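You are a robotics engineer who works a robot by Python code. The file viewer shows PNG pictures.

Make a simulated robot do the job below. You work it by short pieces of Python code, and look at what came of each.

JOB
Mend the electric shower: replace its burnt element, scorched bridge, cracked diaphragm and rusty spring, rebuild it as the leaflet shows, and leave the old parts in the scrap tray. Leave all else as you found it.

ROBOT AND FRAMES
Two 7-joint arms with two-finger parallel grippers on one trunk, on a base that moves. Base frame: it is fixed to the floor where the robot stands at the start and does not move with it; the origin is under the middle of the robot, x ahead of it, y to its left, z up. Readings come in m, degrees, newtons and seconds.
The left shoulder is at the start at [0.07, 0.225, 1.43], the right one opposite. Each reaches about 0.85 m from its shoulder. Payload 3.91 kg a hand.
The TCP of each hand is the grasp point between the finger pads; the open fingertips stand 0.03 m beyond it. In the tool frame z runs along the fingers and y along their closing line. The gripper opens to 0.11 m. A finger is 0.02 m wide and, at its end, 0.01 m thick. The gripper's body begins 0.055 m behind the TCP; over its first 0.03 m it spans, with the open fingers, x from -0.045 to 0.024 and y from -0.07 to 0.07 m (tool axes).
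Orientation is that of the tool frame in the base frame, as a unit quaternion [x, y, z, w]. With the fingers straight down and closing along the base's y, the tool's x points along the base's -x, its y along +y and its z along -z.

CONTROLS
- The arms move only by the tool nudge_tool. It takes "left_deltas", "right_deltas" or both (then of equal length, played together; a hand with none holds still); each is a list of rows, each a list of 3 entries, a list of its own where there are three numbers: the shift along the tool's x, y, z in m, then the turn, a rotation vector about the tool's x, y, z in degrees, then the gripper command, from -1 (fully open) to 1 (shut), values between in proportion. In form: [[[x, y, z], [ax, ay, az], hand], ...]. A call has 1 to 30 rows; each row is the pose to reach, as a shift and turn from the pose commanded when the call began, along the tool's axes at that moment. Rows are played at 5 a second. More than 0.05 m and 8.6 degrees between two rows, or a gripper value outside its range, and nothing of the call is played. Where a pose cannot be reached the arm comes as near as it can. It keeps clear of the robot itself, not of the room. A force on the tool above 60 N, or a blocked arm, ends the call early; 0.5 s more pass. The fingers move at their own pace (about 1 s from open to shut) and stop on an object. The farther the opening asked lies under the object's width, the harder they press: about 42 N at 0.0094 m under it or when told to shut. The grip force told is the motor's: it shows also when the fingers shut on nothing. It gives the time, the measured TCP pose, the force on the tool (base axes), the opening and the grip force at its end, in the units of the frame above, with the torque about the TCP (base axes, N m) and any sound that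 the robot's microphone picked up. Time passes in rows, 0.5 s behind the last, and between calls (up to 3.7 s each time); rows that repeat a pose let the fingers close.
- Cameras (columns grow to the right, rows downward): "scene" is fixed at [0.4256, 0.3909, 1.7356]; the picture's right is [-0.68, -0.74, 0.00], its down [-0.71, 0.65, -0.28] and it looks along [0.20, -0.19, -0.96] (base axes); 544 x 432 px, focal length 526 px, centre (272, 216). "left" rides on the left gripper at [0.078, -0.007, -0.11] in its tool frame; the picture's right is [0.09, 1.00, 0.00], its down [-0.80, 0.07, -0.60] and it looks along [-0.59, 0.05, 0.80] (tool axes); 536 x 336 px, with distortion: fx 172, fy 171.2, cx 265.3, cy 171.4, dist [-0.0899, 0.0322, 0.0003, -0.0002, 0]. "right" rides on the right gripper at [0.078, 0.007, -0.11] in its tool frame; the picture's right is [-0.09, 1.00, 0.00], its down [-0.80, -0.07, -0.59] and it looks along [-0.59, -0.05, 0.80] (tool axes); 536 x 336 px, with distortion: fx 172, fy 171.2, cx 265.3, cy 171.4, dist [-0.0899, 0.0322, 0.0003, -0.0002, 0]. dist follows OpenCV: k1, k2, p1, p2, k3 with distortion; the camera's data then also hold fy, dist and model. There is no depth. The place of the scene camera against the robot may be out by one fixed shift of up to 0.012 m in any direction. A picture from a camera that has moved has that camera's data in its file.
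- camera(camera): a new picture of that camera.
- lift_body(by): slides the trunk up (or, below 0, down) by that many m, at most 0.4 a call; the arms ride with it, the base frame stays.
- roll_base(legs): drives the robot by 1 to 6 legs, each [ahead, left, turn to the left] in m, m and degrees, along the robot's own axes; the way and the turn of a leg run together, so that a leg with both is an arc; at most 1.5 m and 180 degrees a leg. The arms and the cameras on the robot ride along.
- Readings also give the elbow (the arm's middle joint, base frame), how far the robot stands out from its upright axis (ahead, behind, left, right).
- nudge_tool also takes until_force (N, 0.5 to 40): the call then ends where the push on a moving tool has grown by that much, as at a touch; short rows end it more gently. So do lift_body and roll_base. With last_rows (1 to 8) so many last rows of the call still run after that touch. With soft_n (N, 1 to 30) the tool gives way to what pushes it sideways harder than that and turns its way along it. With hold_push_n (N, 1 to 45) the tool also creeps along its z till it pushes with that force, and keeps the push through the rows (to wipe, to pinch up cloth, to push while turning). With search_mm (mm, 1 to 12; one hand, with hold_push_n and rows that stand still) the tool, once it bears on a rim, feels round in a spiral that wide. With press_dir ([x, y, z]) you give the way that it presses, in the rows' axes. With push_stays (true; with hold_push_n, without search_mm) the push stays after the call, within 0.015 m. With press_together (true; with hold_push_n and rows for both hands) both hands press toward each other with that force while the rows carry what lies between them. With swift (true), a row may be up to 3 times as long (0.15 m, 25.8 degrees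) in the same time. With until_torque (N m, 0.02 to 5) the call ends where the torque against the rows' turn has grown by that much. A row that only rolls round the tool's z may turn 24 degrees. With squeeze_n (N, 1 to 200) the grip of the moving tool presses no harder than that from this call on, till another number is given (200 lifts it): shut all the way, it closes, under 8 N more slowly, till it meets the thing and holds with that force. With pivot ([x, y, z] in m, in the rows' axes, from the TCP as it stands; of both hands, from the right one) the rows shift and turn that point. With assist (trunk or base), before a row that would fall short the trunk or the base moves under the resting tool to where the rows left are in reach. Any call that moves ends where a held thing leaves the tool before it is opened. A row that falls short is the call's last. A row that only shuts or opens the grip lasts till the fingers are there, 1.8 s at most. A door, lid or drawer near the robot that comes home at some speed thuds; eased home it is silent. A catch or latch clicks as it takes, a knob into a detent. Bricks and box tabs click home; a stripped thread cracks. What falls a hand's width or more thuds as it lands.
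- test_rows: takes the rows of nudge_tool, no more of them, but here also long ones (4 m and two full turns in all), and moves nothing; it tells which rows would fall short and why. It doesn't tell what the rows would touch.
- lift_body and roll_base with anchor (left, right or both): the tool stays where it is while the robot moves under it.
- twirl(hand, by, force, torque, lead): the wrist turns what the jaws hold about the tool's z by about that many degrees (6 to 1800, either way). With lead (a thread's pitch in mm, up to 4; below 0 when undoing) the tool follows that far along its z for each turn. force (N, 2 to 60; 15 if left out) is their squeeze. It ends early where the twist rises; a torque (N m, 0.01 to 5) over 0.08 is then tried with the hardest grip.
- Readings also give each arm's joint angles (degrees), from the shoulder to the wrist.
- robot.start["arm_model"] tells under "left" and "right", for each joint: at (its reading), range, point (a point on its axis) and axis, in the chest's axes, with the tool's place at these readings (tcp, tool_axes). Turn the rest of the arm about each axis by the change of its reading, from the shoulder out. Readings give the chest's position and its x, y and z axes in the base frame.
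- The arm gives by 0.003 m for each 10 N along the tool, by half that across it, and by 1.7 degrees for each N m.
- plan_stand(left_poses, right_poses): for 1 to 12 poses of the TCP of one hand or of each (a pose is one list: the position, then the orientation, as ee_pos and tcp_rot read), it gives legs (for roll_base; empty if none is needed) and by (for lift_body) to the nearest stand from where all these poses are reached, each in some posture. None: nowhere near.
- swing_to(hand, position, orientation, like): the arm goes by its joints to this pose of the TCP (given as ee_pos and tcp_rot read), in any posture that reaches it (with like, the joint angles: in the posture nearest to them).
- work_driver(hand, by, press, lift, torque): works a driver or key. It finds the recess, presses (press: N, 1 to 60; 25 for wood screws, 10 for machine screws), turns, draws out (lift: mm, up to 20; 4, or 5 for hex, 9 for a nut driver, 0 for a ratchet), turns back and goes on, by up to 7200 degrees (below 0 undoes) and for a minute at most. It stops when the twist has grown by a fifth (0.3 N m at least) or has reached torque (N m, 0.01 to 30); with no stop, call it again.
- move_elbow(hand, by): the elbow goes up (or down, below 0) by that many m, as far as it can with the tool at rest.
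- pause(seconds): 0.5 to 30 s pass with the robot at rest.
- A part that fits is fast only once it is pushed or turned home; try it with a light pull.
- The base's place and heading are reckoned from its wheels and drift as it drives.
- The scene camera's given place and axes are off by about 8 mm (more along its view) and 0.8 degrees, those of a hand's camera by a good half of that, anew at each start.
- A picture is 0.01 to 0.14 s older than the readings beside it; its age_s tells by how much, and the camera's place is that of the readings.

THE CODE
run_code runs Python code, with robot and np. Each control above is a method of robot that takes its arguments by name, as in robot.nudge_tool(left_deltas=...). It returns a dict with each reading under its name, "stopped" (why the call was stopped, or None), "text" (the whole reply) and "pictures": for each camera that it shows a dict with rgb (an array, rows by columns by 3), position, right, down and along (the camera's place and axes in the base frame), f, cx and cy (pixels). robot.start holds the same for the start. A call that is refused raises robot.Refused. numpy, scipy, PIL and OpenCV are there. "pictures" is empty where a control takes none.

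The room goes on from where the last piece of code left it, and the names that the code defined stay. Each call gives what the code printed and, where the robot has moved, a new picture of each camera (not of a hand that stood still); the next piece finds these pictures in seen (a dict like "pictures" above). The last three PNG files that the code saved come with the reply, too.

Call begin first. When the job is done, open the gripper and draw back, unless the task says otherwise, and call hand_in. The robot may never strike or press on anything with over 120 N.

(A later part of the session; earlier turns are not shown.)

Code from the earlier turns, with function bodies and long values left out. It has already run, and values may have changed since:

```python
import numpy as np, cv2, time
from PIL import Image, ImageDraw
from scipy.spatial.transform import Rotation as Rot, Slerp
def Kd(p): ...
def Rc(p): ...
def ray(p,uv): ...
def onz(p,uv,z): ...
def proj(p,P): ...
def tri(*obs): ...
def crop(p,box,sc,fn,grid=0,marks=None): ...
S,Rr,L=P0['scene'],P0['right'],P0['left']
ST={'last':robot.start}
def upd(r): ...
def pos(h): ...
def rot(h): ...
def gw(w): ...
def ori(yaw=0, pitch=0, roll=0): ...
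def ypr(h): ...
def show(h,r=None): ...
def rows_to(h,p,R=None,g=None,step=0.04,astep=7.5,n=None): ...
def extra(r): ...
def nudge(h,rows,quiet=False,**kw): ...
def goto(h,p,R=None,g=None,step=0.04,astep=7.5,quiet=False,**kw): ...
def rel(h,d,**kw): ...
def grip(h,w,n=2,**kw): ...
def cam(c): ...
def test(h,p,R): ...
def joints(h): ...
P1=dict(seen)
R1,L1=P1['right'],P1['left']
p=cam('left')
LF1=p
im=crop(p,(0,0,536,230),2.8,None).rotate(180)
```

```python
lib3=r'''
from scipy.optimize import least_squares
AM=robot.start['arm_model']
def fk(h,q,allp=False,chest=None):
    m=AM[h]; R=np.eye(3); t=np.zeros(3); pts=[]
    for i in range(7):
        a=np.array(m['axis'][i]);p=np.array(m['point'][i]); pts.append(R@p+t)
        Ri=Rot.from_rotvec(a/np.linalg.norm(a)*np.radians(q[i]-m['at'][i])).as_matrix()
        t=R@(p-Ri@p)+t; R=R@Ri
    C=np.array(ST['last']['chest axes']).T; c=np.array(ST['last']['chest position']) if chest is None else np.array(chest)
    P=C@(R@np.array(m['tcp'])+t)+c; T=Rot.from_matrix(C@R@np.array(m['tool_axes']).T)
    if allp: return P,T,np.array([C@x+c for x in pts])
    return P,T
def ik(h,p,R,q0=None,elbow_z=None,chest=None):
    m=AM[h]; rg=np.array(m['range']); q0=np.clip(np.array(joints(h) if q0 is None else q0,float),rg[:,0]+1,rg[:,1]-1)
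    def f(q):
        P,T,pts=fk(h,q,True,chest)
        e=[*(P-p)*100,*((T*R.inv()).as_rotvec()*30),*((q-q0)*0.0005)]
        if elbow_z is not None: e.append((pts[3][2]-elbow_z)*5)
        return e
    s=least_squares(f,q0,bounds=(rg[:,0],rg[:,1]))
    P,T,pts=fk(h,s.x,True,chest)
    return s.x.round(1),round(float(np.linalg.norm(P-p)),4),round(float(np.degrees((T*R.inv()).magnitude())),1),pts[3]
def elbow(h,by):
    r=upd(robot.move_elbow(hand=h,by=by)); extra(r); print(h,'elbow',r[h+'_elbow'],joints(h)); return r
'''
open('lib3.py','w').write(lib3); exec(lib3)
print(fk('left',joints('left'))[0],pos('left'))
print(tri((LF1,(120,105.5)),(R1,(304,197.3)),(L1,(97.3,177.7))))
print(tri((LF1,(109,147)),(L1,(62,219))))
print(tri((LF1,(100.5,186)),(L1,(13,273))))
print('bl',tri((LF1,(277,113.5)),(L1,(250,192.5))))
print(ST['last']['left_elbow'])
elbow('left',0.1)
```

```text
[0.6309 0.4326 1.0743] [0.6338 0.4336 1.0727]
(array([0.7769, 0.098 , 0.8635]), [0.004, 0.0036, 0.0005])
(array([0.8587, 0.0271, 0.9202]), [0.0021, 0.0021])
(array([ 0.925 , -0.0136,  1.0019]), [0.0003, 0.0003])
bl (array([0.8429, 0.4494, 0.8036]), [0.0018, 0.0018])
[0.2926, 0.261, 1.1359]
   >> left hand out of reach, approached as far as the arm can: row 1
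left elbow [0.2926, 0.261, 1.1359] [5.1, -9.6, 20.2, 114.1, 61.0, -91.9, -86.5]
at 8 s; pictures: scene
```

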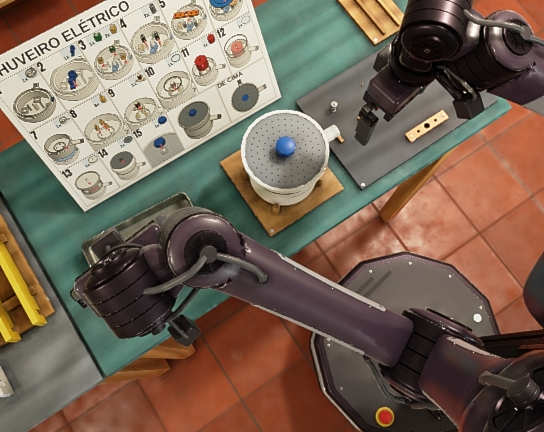

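```python
print(onz(LF1,(277,113.5),0.828),onz(S,(85,211),0.828),onz(S,(281,97),0.828),onz(R1,(276.5,180.5),0.828))
for ez in (1.15,1.2,1.25,1.3):
    print(ik('left',np.array([0.70,0.38,1.10]),ori(-8,50),[0,40,-10,100,0,-60,0],ez))
for ez in (1.15,1.2,1.25,1.3):
    print(ik('right',np.array([0.63,0.145,1.12]),ori(0,0),[0,40,-10,100,0,-60,0],ez))
```

```text
[0.8163 0.4488 0.828 ] [0.854  0.4545 0.828 ] [0.7823 0.0389 0.828 ] [0.7509 0.0332 0.828 ]
(array([ -9.3,  20. ,  15.5, 114.3, -44.7, -45.4,  39.6]), 0.0, 0.0, array([0.2206, 0.4096, 1.1501]))
(array([-11.4,  39.5,   4.9, 115. , -36.3, -38.8,  54.9]), 0.0, 0.0, array([0.2206, 0.4943, 1.1999]))
(array([-10.4,  53.6,  -4.1, 115.5, -29.1, -34.9,  65.5]), 0.0, 0.0, array([0.234 , 0.5427, 1.2499]))
(array([ -5.1,  65.7, -15.9, 115.9, -22.3, -32.2,  74.6]), 0.0, 0.0, array([0.2543, 0.5731, 1.2998]))
(array([  21.1,  -15.3,  -34.5,   89.8,    0. , -115. ,   37.4]), 0.0042, 0.7, array([ 0.3653, -0.0576,  1.1682]))
(array([  21.1,  -15.3,  -34.5,   89.8,    0. , -115. ,   37.4]), 0.0042, 0.7, array([ 0.3654, -0.0576,  1.1682]))
(array([  21.1,  -15.4,  -34.5,   89.8,    0. , -115. ,   37.4]), 0.0043, 0.7, array([ 0.3654, -0.0575,  1.1683]))
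(array([  21.1,  -15.4,  -34.5,   89.8,    0. , -115. ,   37.4]), 0.0043, 0.7, array([ 0.3655, -0.0575,  1.1683]))
at 8 s; pictures: none, as the robot has not moved
```

```python
def swing(h,p,R,like=None):
    kw=dict(hand=h,position=list(map(float,p)),orientation=R.as_quat().tolist())
    if like is not None: kw['like']=list(map(float,like))
    r=upd(robot.swing_to(**kw)); extra(r); show(h); print(joints(h),r[h+'_elbow']); return r
def iks(h,p,R,N=25,chest=None):
    rg=np.array(AM[h]['range']); rng=np.random.default_rng(0); out=[]
    for i in range(N):
        q0=rg[:,0]+(rg[:,1]-rg[:,0])*rng.random(7); q0[0]=rng.uniform(-20,60); q0[1]=rng.uniform(0,90);q0[2]=rng.uniform(-80,80); q0[5]=-80
        s=ik(h,np.array(p),R,q0,chest=chest)
        if s[1]<0.001 and s[2]<0.5: out.append(s)
    return sorted(out,key=lambda s:s[3][2])
for s in iks('right',[0.63,0.145,1.12],ori(0)): print(s)
swing('left',[0.70,0.38,1.10],ori(-8,50),[-11.4,39.5,4.9,115.,-36.3,-38.8,54.9])
LF2=cam('left')
crop(LF2,(0,0,536,230),2.8,None).rotate(180).save('a.png')
```

```text
(array([ 87.6,  -0.3, -95.6,  76.2, -84. ,  -1. , 166.6]), 0.0, 0.0, array([ 0.5466, -0.1265,  1.4151]))
(array([ 87.6,  -0.3, -95.6,  76.2, -84. ,  -1. , 166.6]), 0.0, 0.0, array([ 0.5466, -0.1265,  1.4151]))
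(array([ 87.6,  -0.3, -95.6,  76.2, -84. ,  -1. , 166.6]), 0.0, 0.0, array([ 0.5466, -0.1265,  1.4151]))
(array([ 115. ,  -10.2, -130.2,   85.9,  -46.6,   27.4, -172. ]), 0.0, 0.0, array([ 0.5176, -0.0798,  1.5413]))
l p [0.6995 0.3809 1.1001] ypr [-8.  50.2 -0.2] F [-0.1, -0.5, -0.5] M [0.02, -0.02, -0.01] w 0.1101 gf 0.0 | stop: None
[-12.1, 38.8, 5.6, 115.9, -36.4, -39.0, 54.4] [0.2175, 0.4933, 1.1951]
at 11 s; pictures: scene, left, a.png
```

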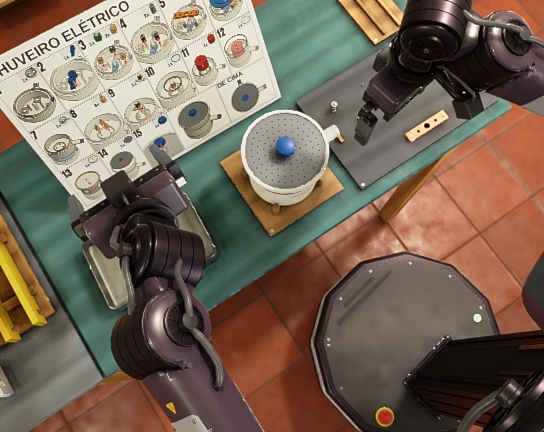

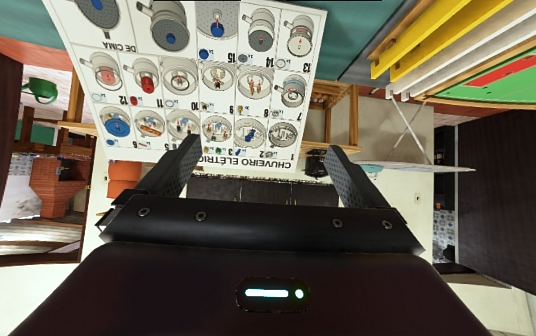

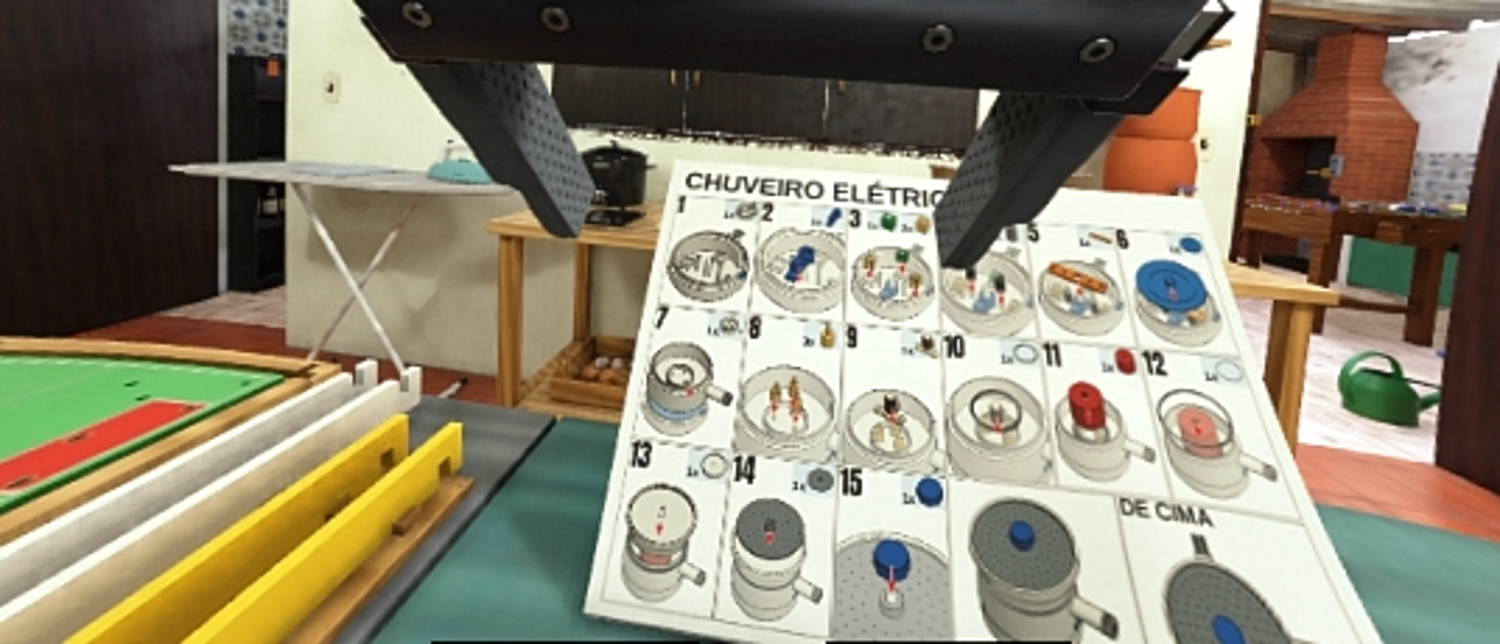

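```python
obs=[(LF2,(0,0),(326.5,11)),(LF2,(0,1),(294,172)),(LF2,(1,1),(108,158.5)),(LF1,(0,0),(277,113.5)),(LF1,(1,1),(77,218)),(R1,(1,0),(276.5,180.5)),(L1,(0,0),(250,192.5))]
def leafP(x,a,b):
    o=x[:3];yaw,inc,W,H=x[3:]
    u=np.array([np.sin(yaw),-np.cos(yaw),0]); f=np.array([np.cos(yaw),np.sin(yaw),0]); v=f*np.cos(inc)+np.array([0,0,np.sin(inc)])
    return o+np.multiply.outer(a,u*W)+np.multiply.outer(b,v*H)
s=least_squares(lambda x:np.concatenate([proj(p,leafP(x,*ab))-uv for p,ab,uv in obs]+[[(x[2]-0.83)*300]]),[0.816,0.449,0.828,-0.15,1,0.42,0.3])
LX=s.x;print(LX,np.degrees(LX[3:5]),s.fun.round(1))
def rect(p,a0,a1,b0,b1,ppm=6000):
    W,H=LX[5:]; A,B=np.meshgrid(np.linspace(a0,a1,int((a1-a0)*W*ppm)),np.linspace(b1,b0,int((b1-b0)*H*ppm)))
    uv=proj(p,leafP(LX,A.ravel(),B.ravel())).astype(np.float32).reshape(*A.shape,2)
    return cv2.remap(p['rgb'],uv[...,0],uv[...,1],cv2.INTER_LANCZOS4)
Image.fromarray(rect(LF2,0,1,0,1,3000)).save('a.png')
```

```text
[ 0.8139  0.4496  0.8317 -0.164   1.0384  0.4232  0.2962] [-9.3973 59.4938] [-0.7  0.5  0.7  1.6 -1.3  1.2  0.4  0.4  1.7 -1.9 -0.5 -0.9 -0.2 -1.3  0.5]
at 11 s; pictures: a.png
```

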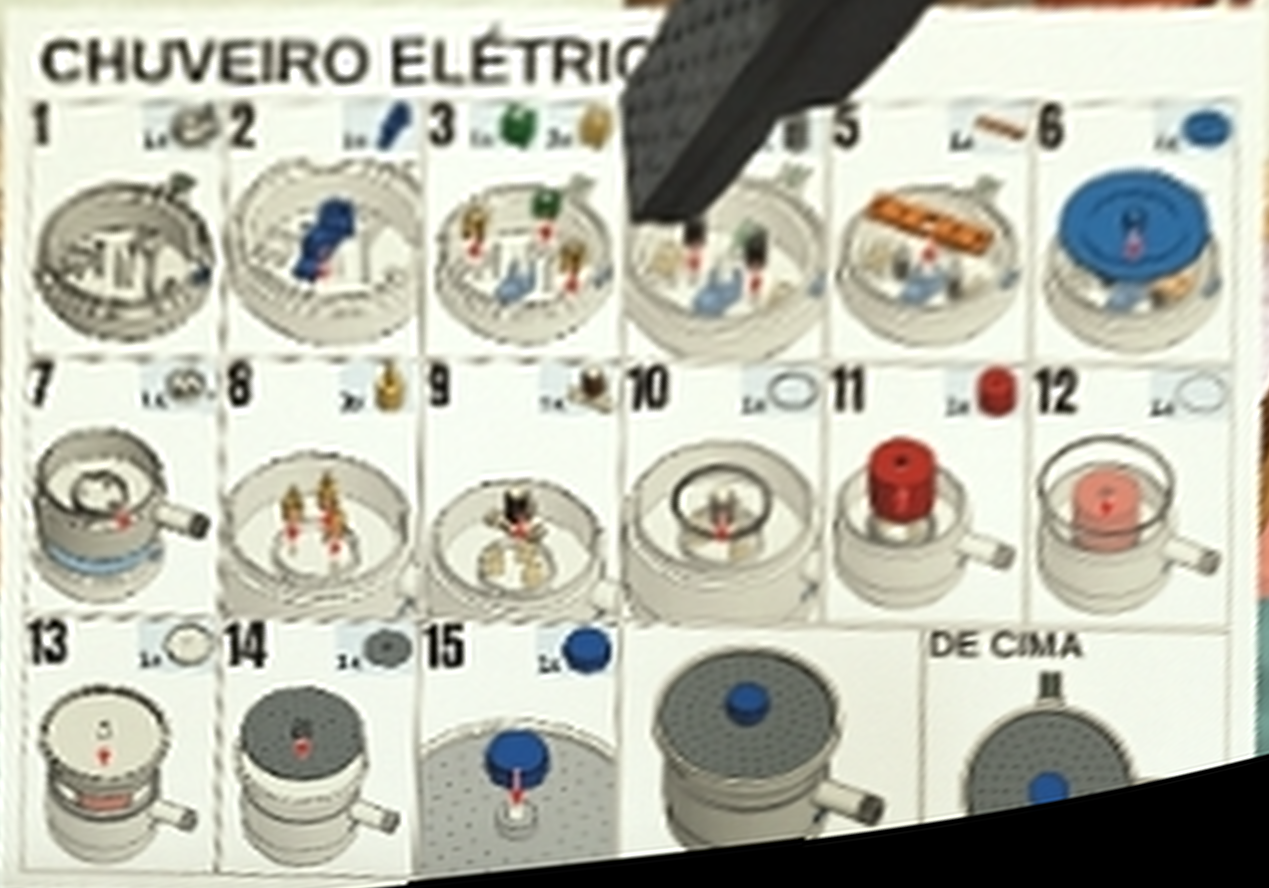

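```python
yaw,inc=LX[3:5]
nL=np.array([-np.sin(inc)*np.cos(yaw),-np.sin(inc)*np.sin(yaw),np.cos(inc)])
def leafpose(a,b,pitch=62,clear=0.03,ang=6):
    R=ori(np.degrees(yaw),pitch); M=R.as_matrix()
    tipd=-(M@np.array([-0.078,0,0.14]))@nL
    v=M@np.array([-np.sin(np.radians(ang)),0,np.cos(np.radians(ang))])
    C=leafP(LX,a,b)-v*((tipd+clear)/-(v@nL))
    return C-M@np.array([0.078,-0.007,-0.11]),R,C
LP={}
for a in (0.28,0.55,0.78):
    p,R,C=leafpose(a,0.74,66); print(p,C,ik('left',p,R))
p,R,C=leafpose(0.28,0.74,66)
goto('left',p,R); LP['t1']=cam('left')
p,R,C=leafpose(0.55,0.74,66)
goto('left',p,R); LP['t2']=cam('left')
Image.fromarray(rect(LP['t1'],0,.52,.58,.92,7000)).save('a.png')
Image.fromarray(rect(LP['t2'],0.32,.84,.58,.92,7000)).save('b.png')
```

```text
[0.8819 0.3253 1.0978] [0.7503 0.34   1.0713] (array([ 19.6,  23.5, -14.9,  79.9, -13.6, -24.9,  29.7]), 0.0, 0.0, array([0.3576, 0.4187, 1.1746]))
[0.8632 0.2126 1.0978] [0.7317 0.2273 1.0713] (array([ 19.3,  16.3, -27.1,  84.5,   1.9, -32.3,  24.8]), 0.0, 0.0, array([0.3593, 0.3794, 1.161 ]))
[0.8474 0.1166 1.0978] [0.7158 0.1313 1.0713] (array([ 22.1,   8.4, -38.8,  81.9,  16.4, -35.7,  19.5]), 0.0, 0.0, array([0.3733, 0.3355, 1.1586]))
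   >> left joints allow a turn about the tool's z of: [290.0, -110.0]
l p [0.883  0.3232 1.092 ] ypr [-9.3 65.8 -0. ] F [-0.2, -0.9, 0.4] M [0.0, 0.0, -0.01] w 0.1101 gf 0.0 | stop: None
   >> left joints allow a turn about the tool's z of: [300.0, -70.0]
l p [0.8629 0.212  1.1013] ypr [-9.3 65.8 -0. ] F [0.4, -0.3, 0.0] M [0.0, -0.04, -0.01] w 0.1101 gf 0.1 | stop: None
at 15 s; pictures: scene, left, a.png, b.png
```

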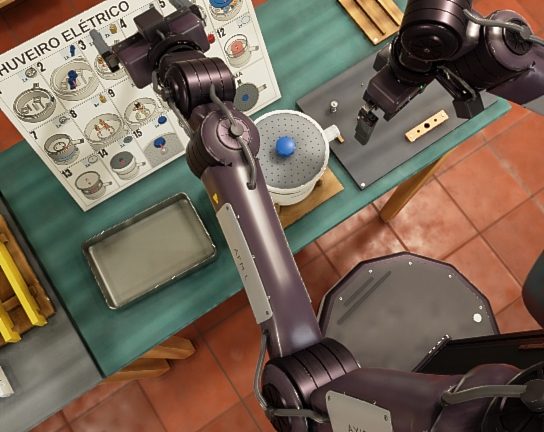

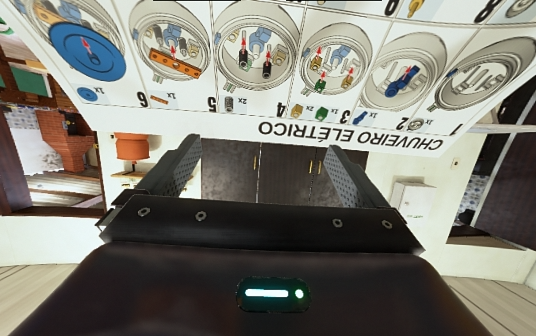

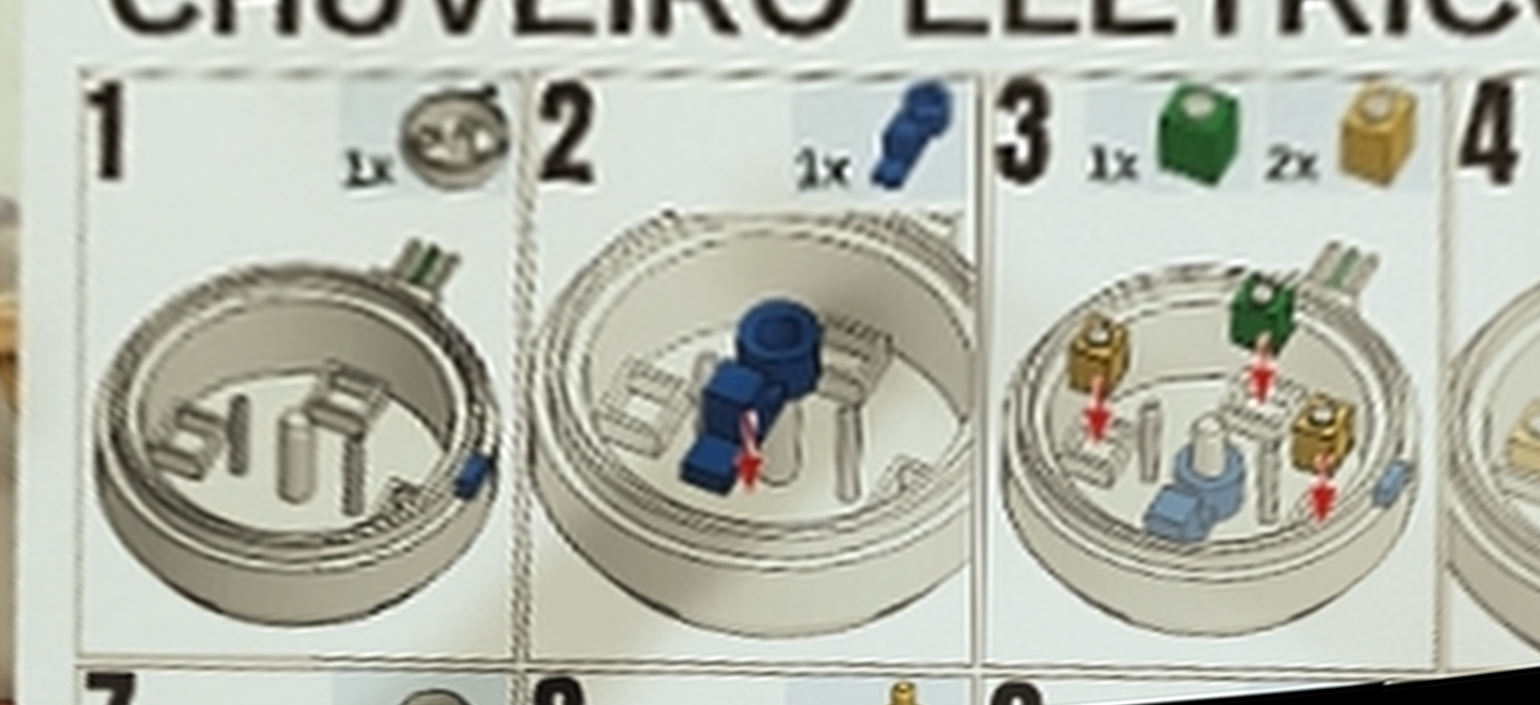

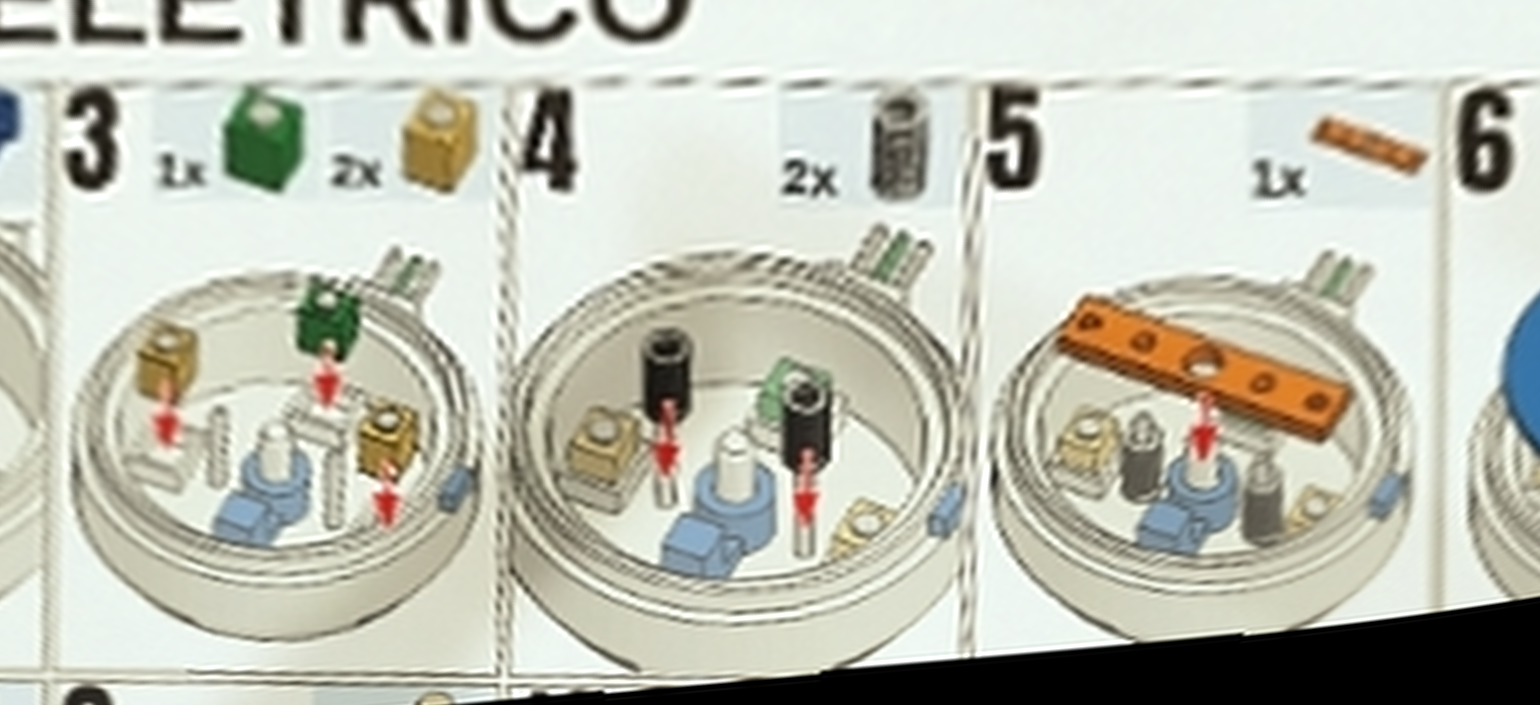

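```python
p,R,C=leafpose(0.75,0.70,62)
goto('left',p,R); LP['t3']=cam('left')
Image.fromarray(rect(LP['t3'],0.48,1,.56,.92,7000)).save('a.png')
p,R,C=leafpose(0.72,0.45,45,ang=3); print(p,C)
goto('left',p,R); LP['m3']=cam('left')
Image.fromarray(rect(LP['m3'],0.48,1,.28,.62,7000)).save('b.png')
p,R,C=leafpose(0.27,0.45,45,ang=3); print(p,C)
goto('left',p,R); LP['m1']=cam('left')
Image.fromarray(rect(LP['m1'],0.0,.52,.28,.62,7000)).save('c.png')
```

```text
>> left joints allow a turn about the tool's z of: [320.0, -50.0]
l p [0.8446 0.1335 1.0902] ypr [-9.7 62.2  0.5] F [0.4, -0.2, 0.5] M [0.02, 0.03, 0.0] w 0.1101 gf 0.1 | stop: None
[0.8247 0.1461 1.0503] [0.6925 0.1609 1.0729]
   >> left joints allow a turn about the tool's z of: [330.0, -50.0]
l p [0.8245 0.143  1.0511] ypr [-9.3 45.2 -0.4] F [0.7, 0.1, -0.1] M [0.01, 0.01, 0.0] w 0.1101 gf 0.1 | stop: None
[0.8558 0.3339 1.0503] [0.7235 0.3487 1.0729]
   >> left joints allow a turn about the tool's z of: [300.0, -80.0]
l p [0.8568 0.3378 1.0512] ypr [-9.7 44.7  0.2] F [-0.1, -0.1, 0.4] M [-0.01, 0.01, 0.02] w 0.1101 gf 0.1 | stop: None
at 19 s; pictures: scene, left, a.png, b.png, c.png
```

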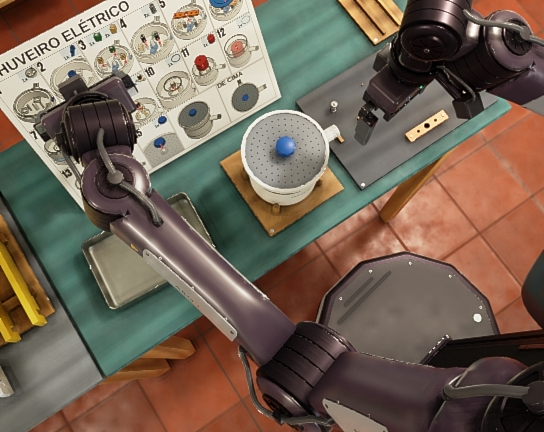

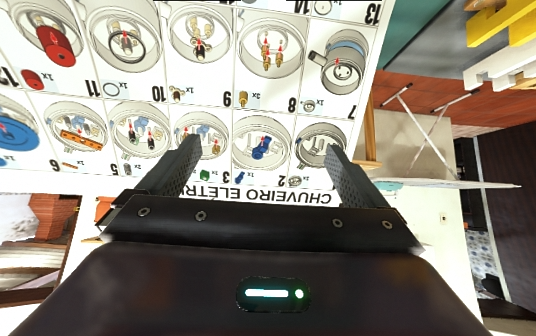

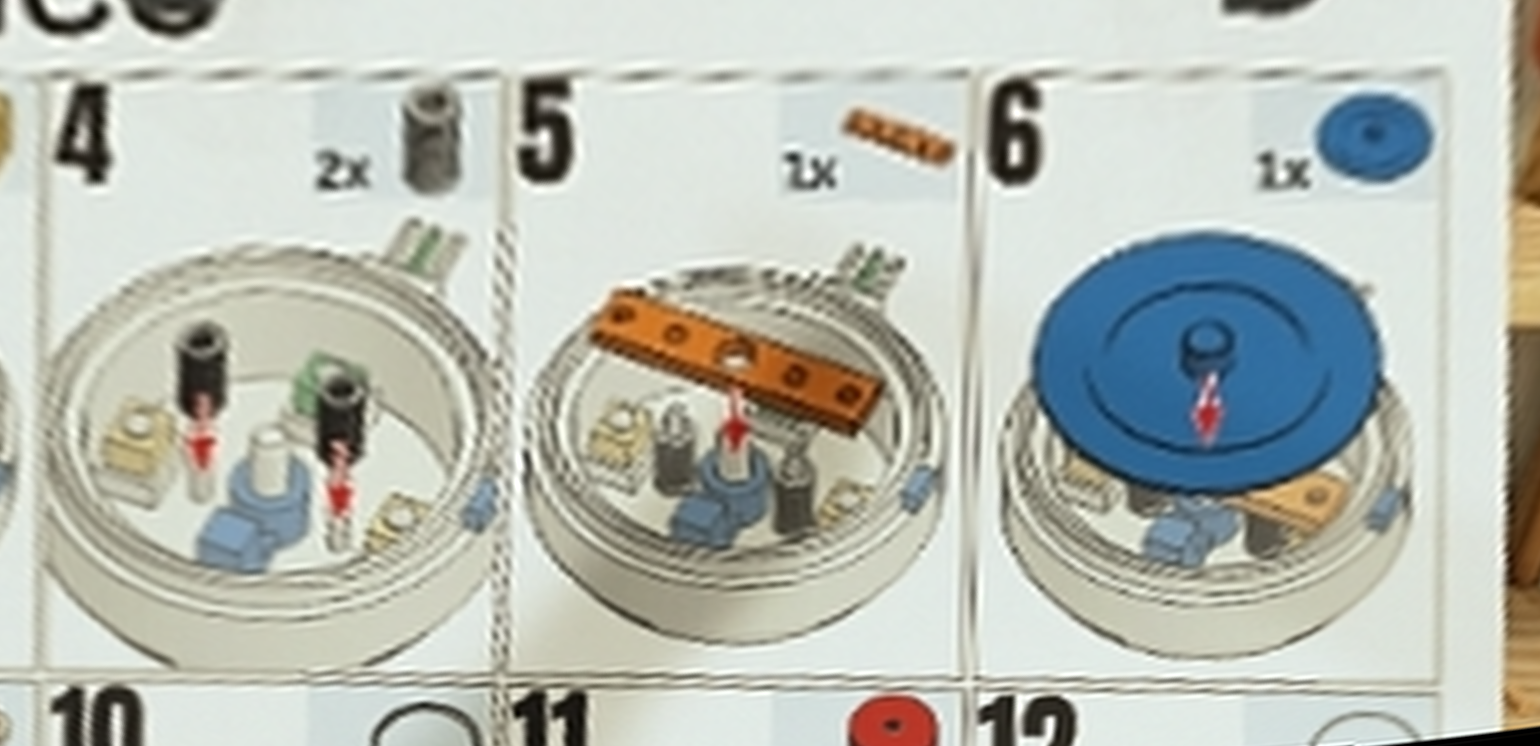

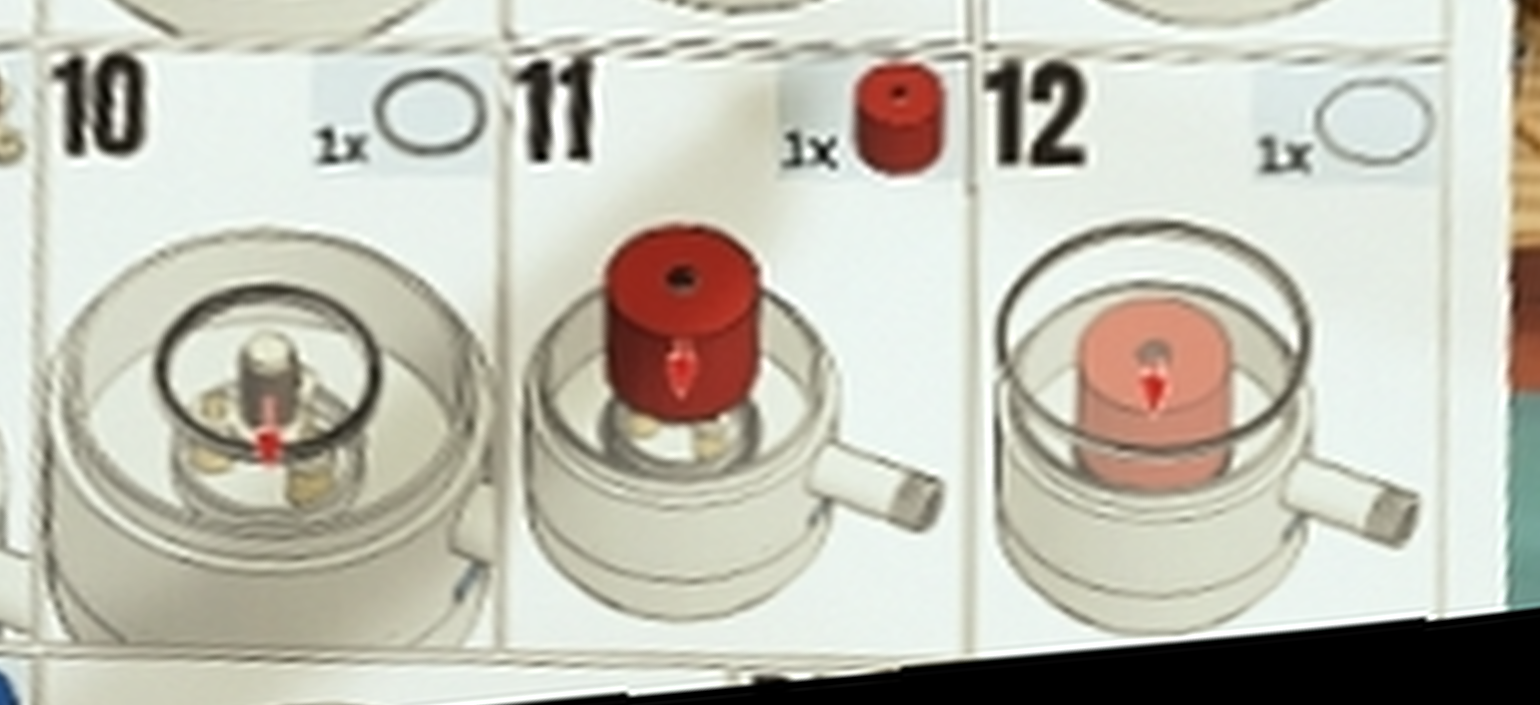

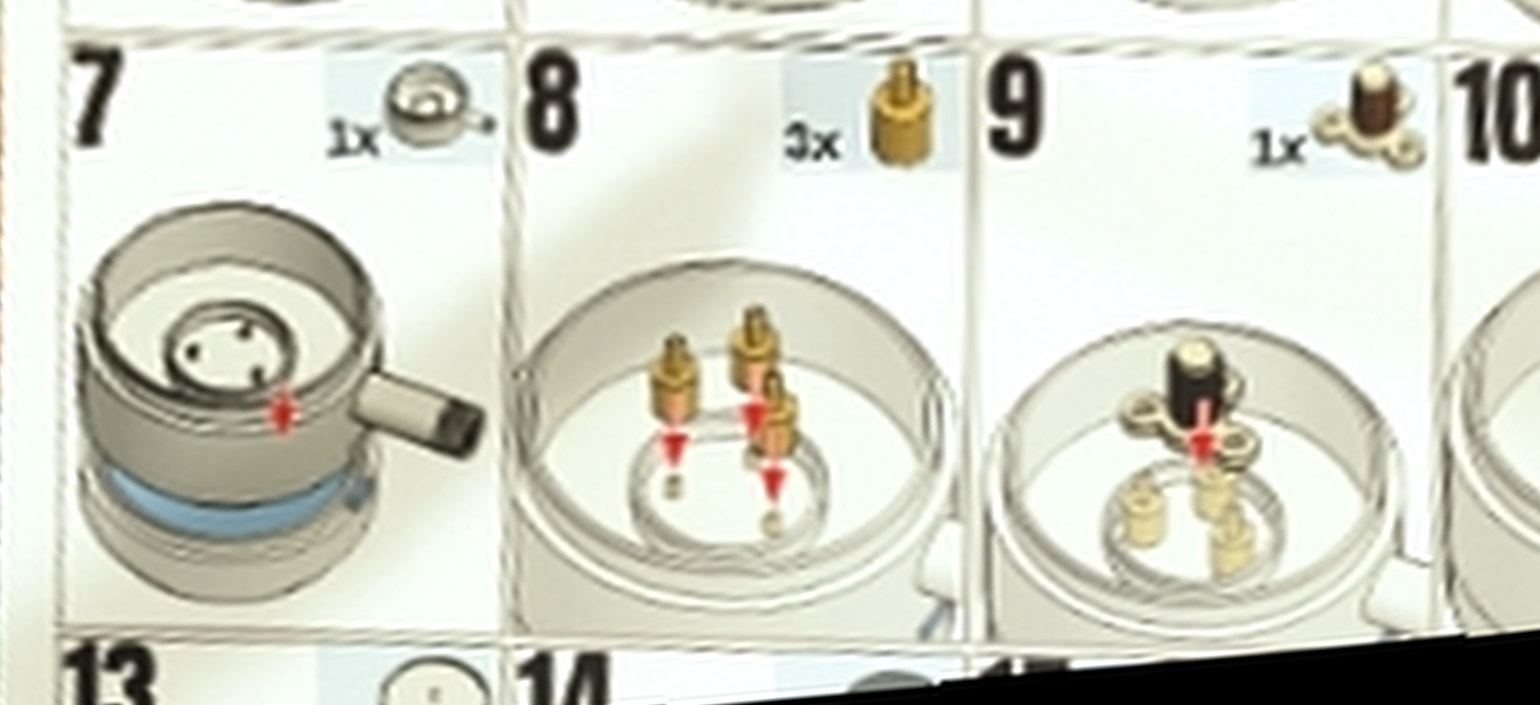

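```python
p,R,C=leafpose(0.22,0.17,48,ang=3); print(p,C)
goto('left',p,R); LP['b1']=cam('left')
Image.fromarray(rect(LP['b1'],0.0,.52,0,.33,7000)).save('a.png')
Image.fromarray(rect(LP['m3'],0.48,1,0,.33,7000)).save('b.png')
crop(LP['b1'],(0,0,536,230),2.8,None).rotate(180).save('c.png')
```

```text
[0.8155 0.3621 0.9757] [0.6823 0.377  0.9914]
   >> left joints allow a turn about the tool's z of: [290.0, -80.0]
l p [0.8133 0.3591 0.9756] ypr [-9.3 48.4  0. ] F [1.0, -0.9, 0.3] M [-0.03, -0.01, -0.01] w 0.1101 gf 0.1 | stop: None
at 21 s; pictures: scene, left, a.png, b.png, c.png
```

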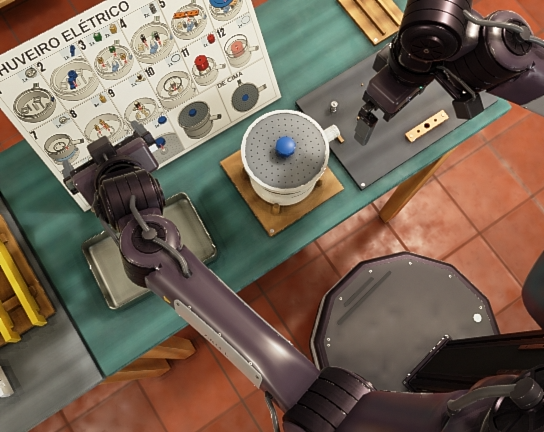

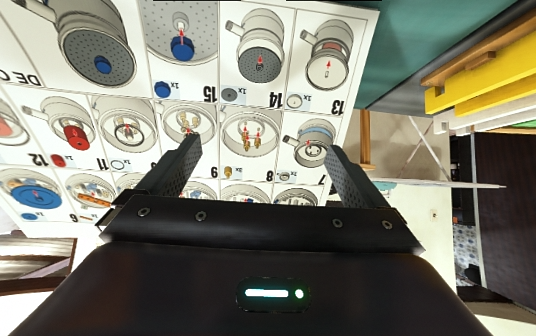

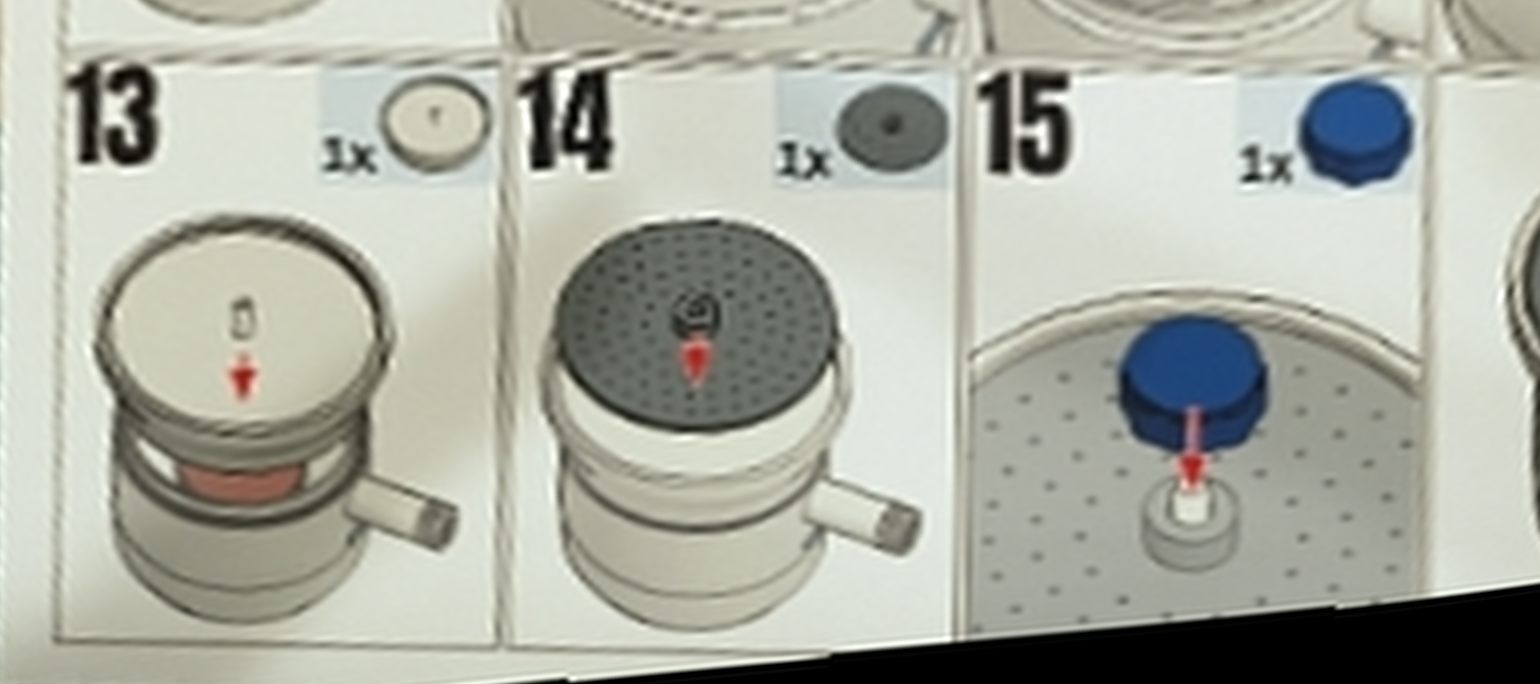

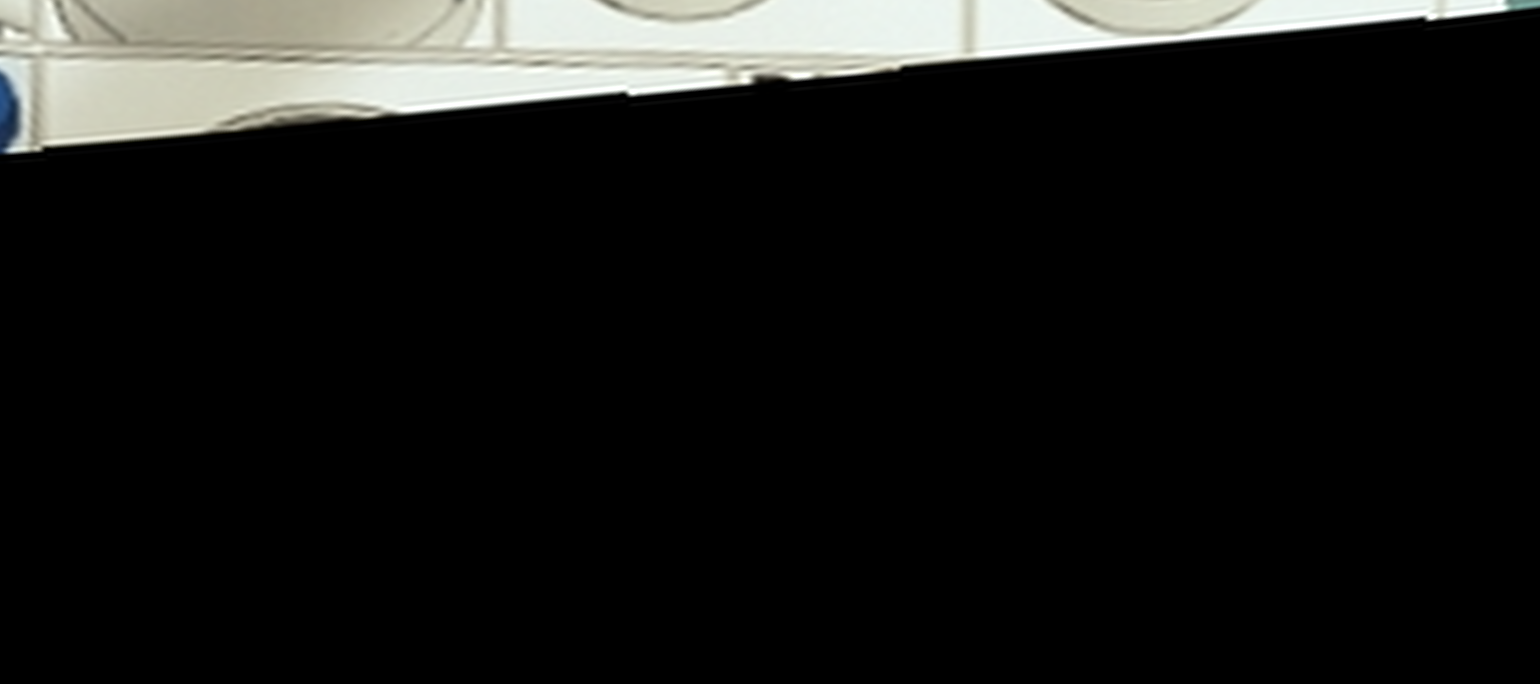

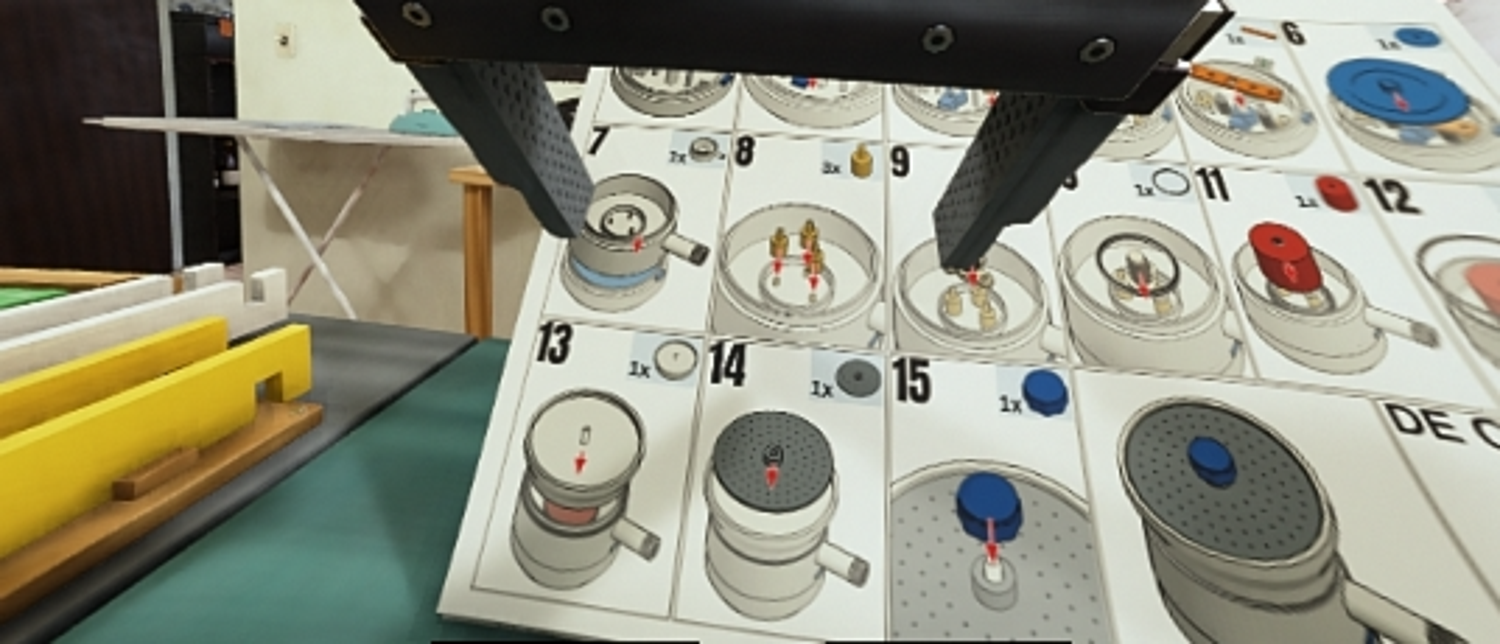

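```python
goto('left',[0.70,0.42,1.03],ori(-9,40))
CAL={'right':[],'left':[]}
def snap(h,store=True):
    r=robot.camera(camera=h); p=dict(r['pictures'][h]); 
    if h+'_ee_pos' in r: upd(r)
    p['tp']=pos(h); p['tR']=rot(h); p['h']=h
    if store: CAL[h].append(p)
    return p
r=robot.camera(camera='right'); print(r.keys())
goto('right',[0.62,-0.12,0.98],ori(0,0)); snap('right')
goto('right',[0.76,-0.12,1.0],ori(0,10)); snap('right')
print(joints('right'))
crop(CAL['right'][0],(0,0,536,230),2.8,'a.png',20)
crop(CAL['right'][1],(0,0,536,230),2.8,'b.png',20)
```

```text
>> left joints allow a turn about the tool's z of: [250.0, -90.0]
l p [0.7037 0.4236 1.0322] ypr [-8.9 39.6 -0.1] F [0.2, 0.5, -0.8] M [0.01, 0.02, -0.03] w 0.1101 gf 0.0 | stop: None
dict_keys(['stopped', 'text', 'taken', 'pictures'])
   >> right joints allow a turn about the tool's z of: [220.0, 0.0]
r p [ 0.6198 -0.1203  0.9796] ypr [ 0.1 -0.1 -0.1] F [-0.3, 0.3, 0.1] M [-0.01, -0.01, 0.0] w 0.1101 gf 0.1 | stop: None
   >> right joints allow a turn about the tool's z of: [210.0, -280.0]
r p [ 0.7626 -0.123   1.001 ] ypr [0.  9.8 0. ] F [-0.1, 0.3, 0.2] M [-0.01, 0.03, 0.03] w 0.1101 gf 0.0 | stop: None
[21.1, 0.8, 0.8, 77.4, -25.8, -88.4, 24.9]
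at 27 s; pictures: scene, right, left, a.png, b.png
```

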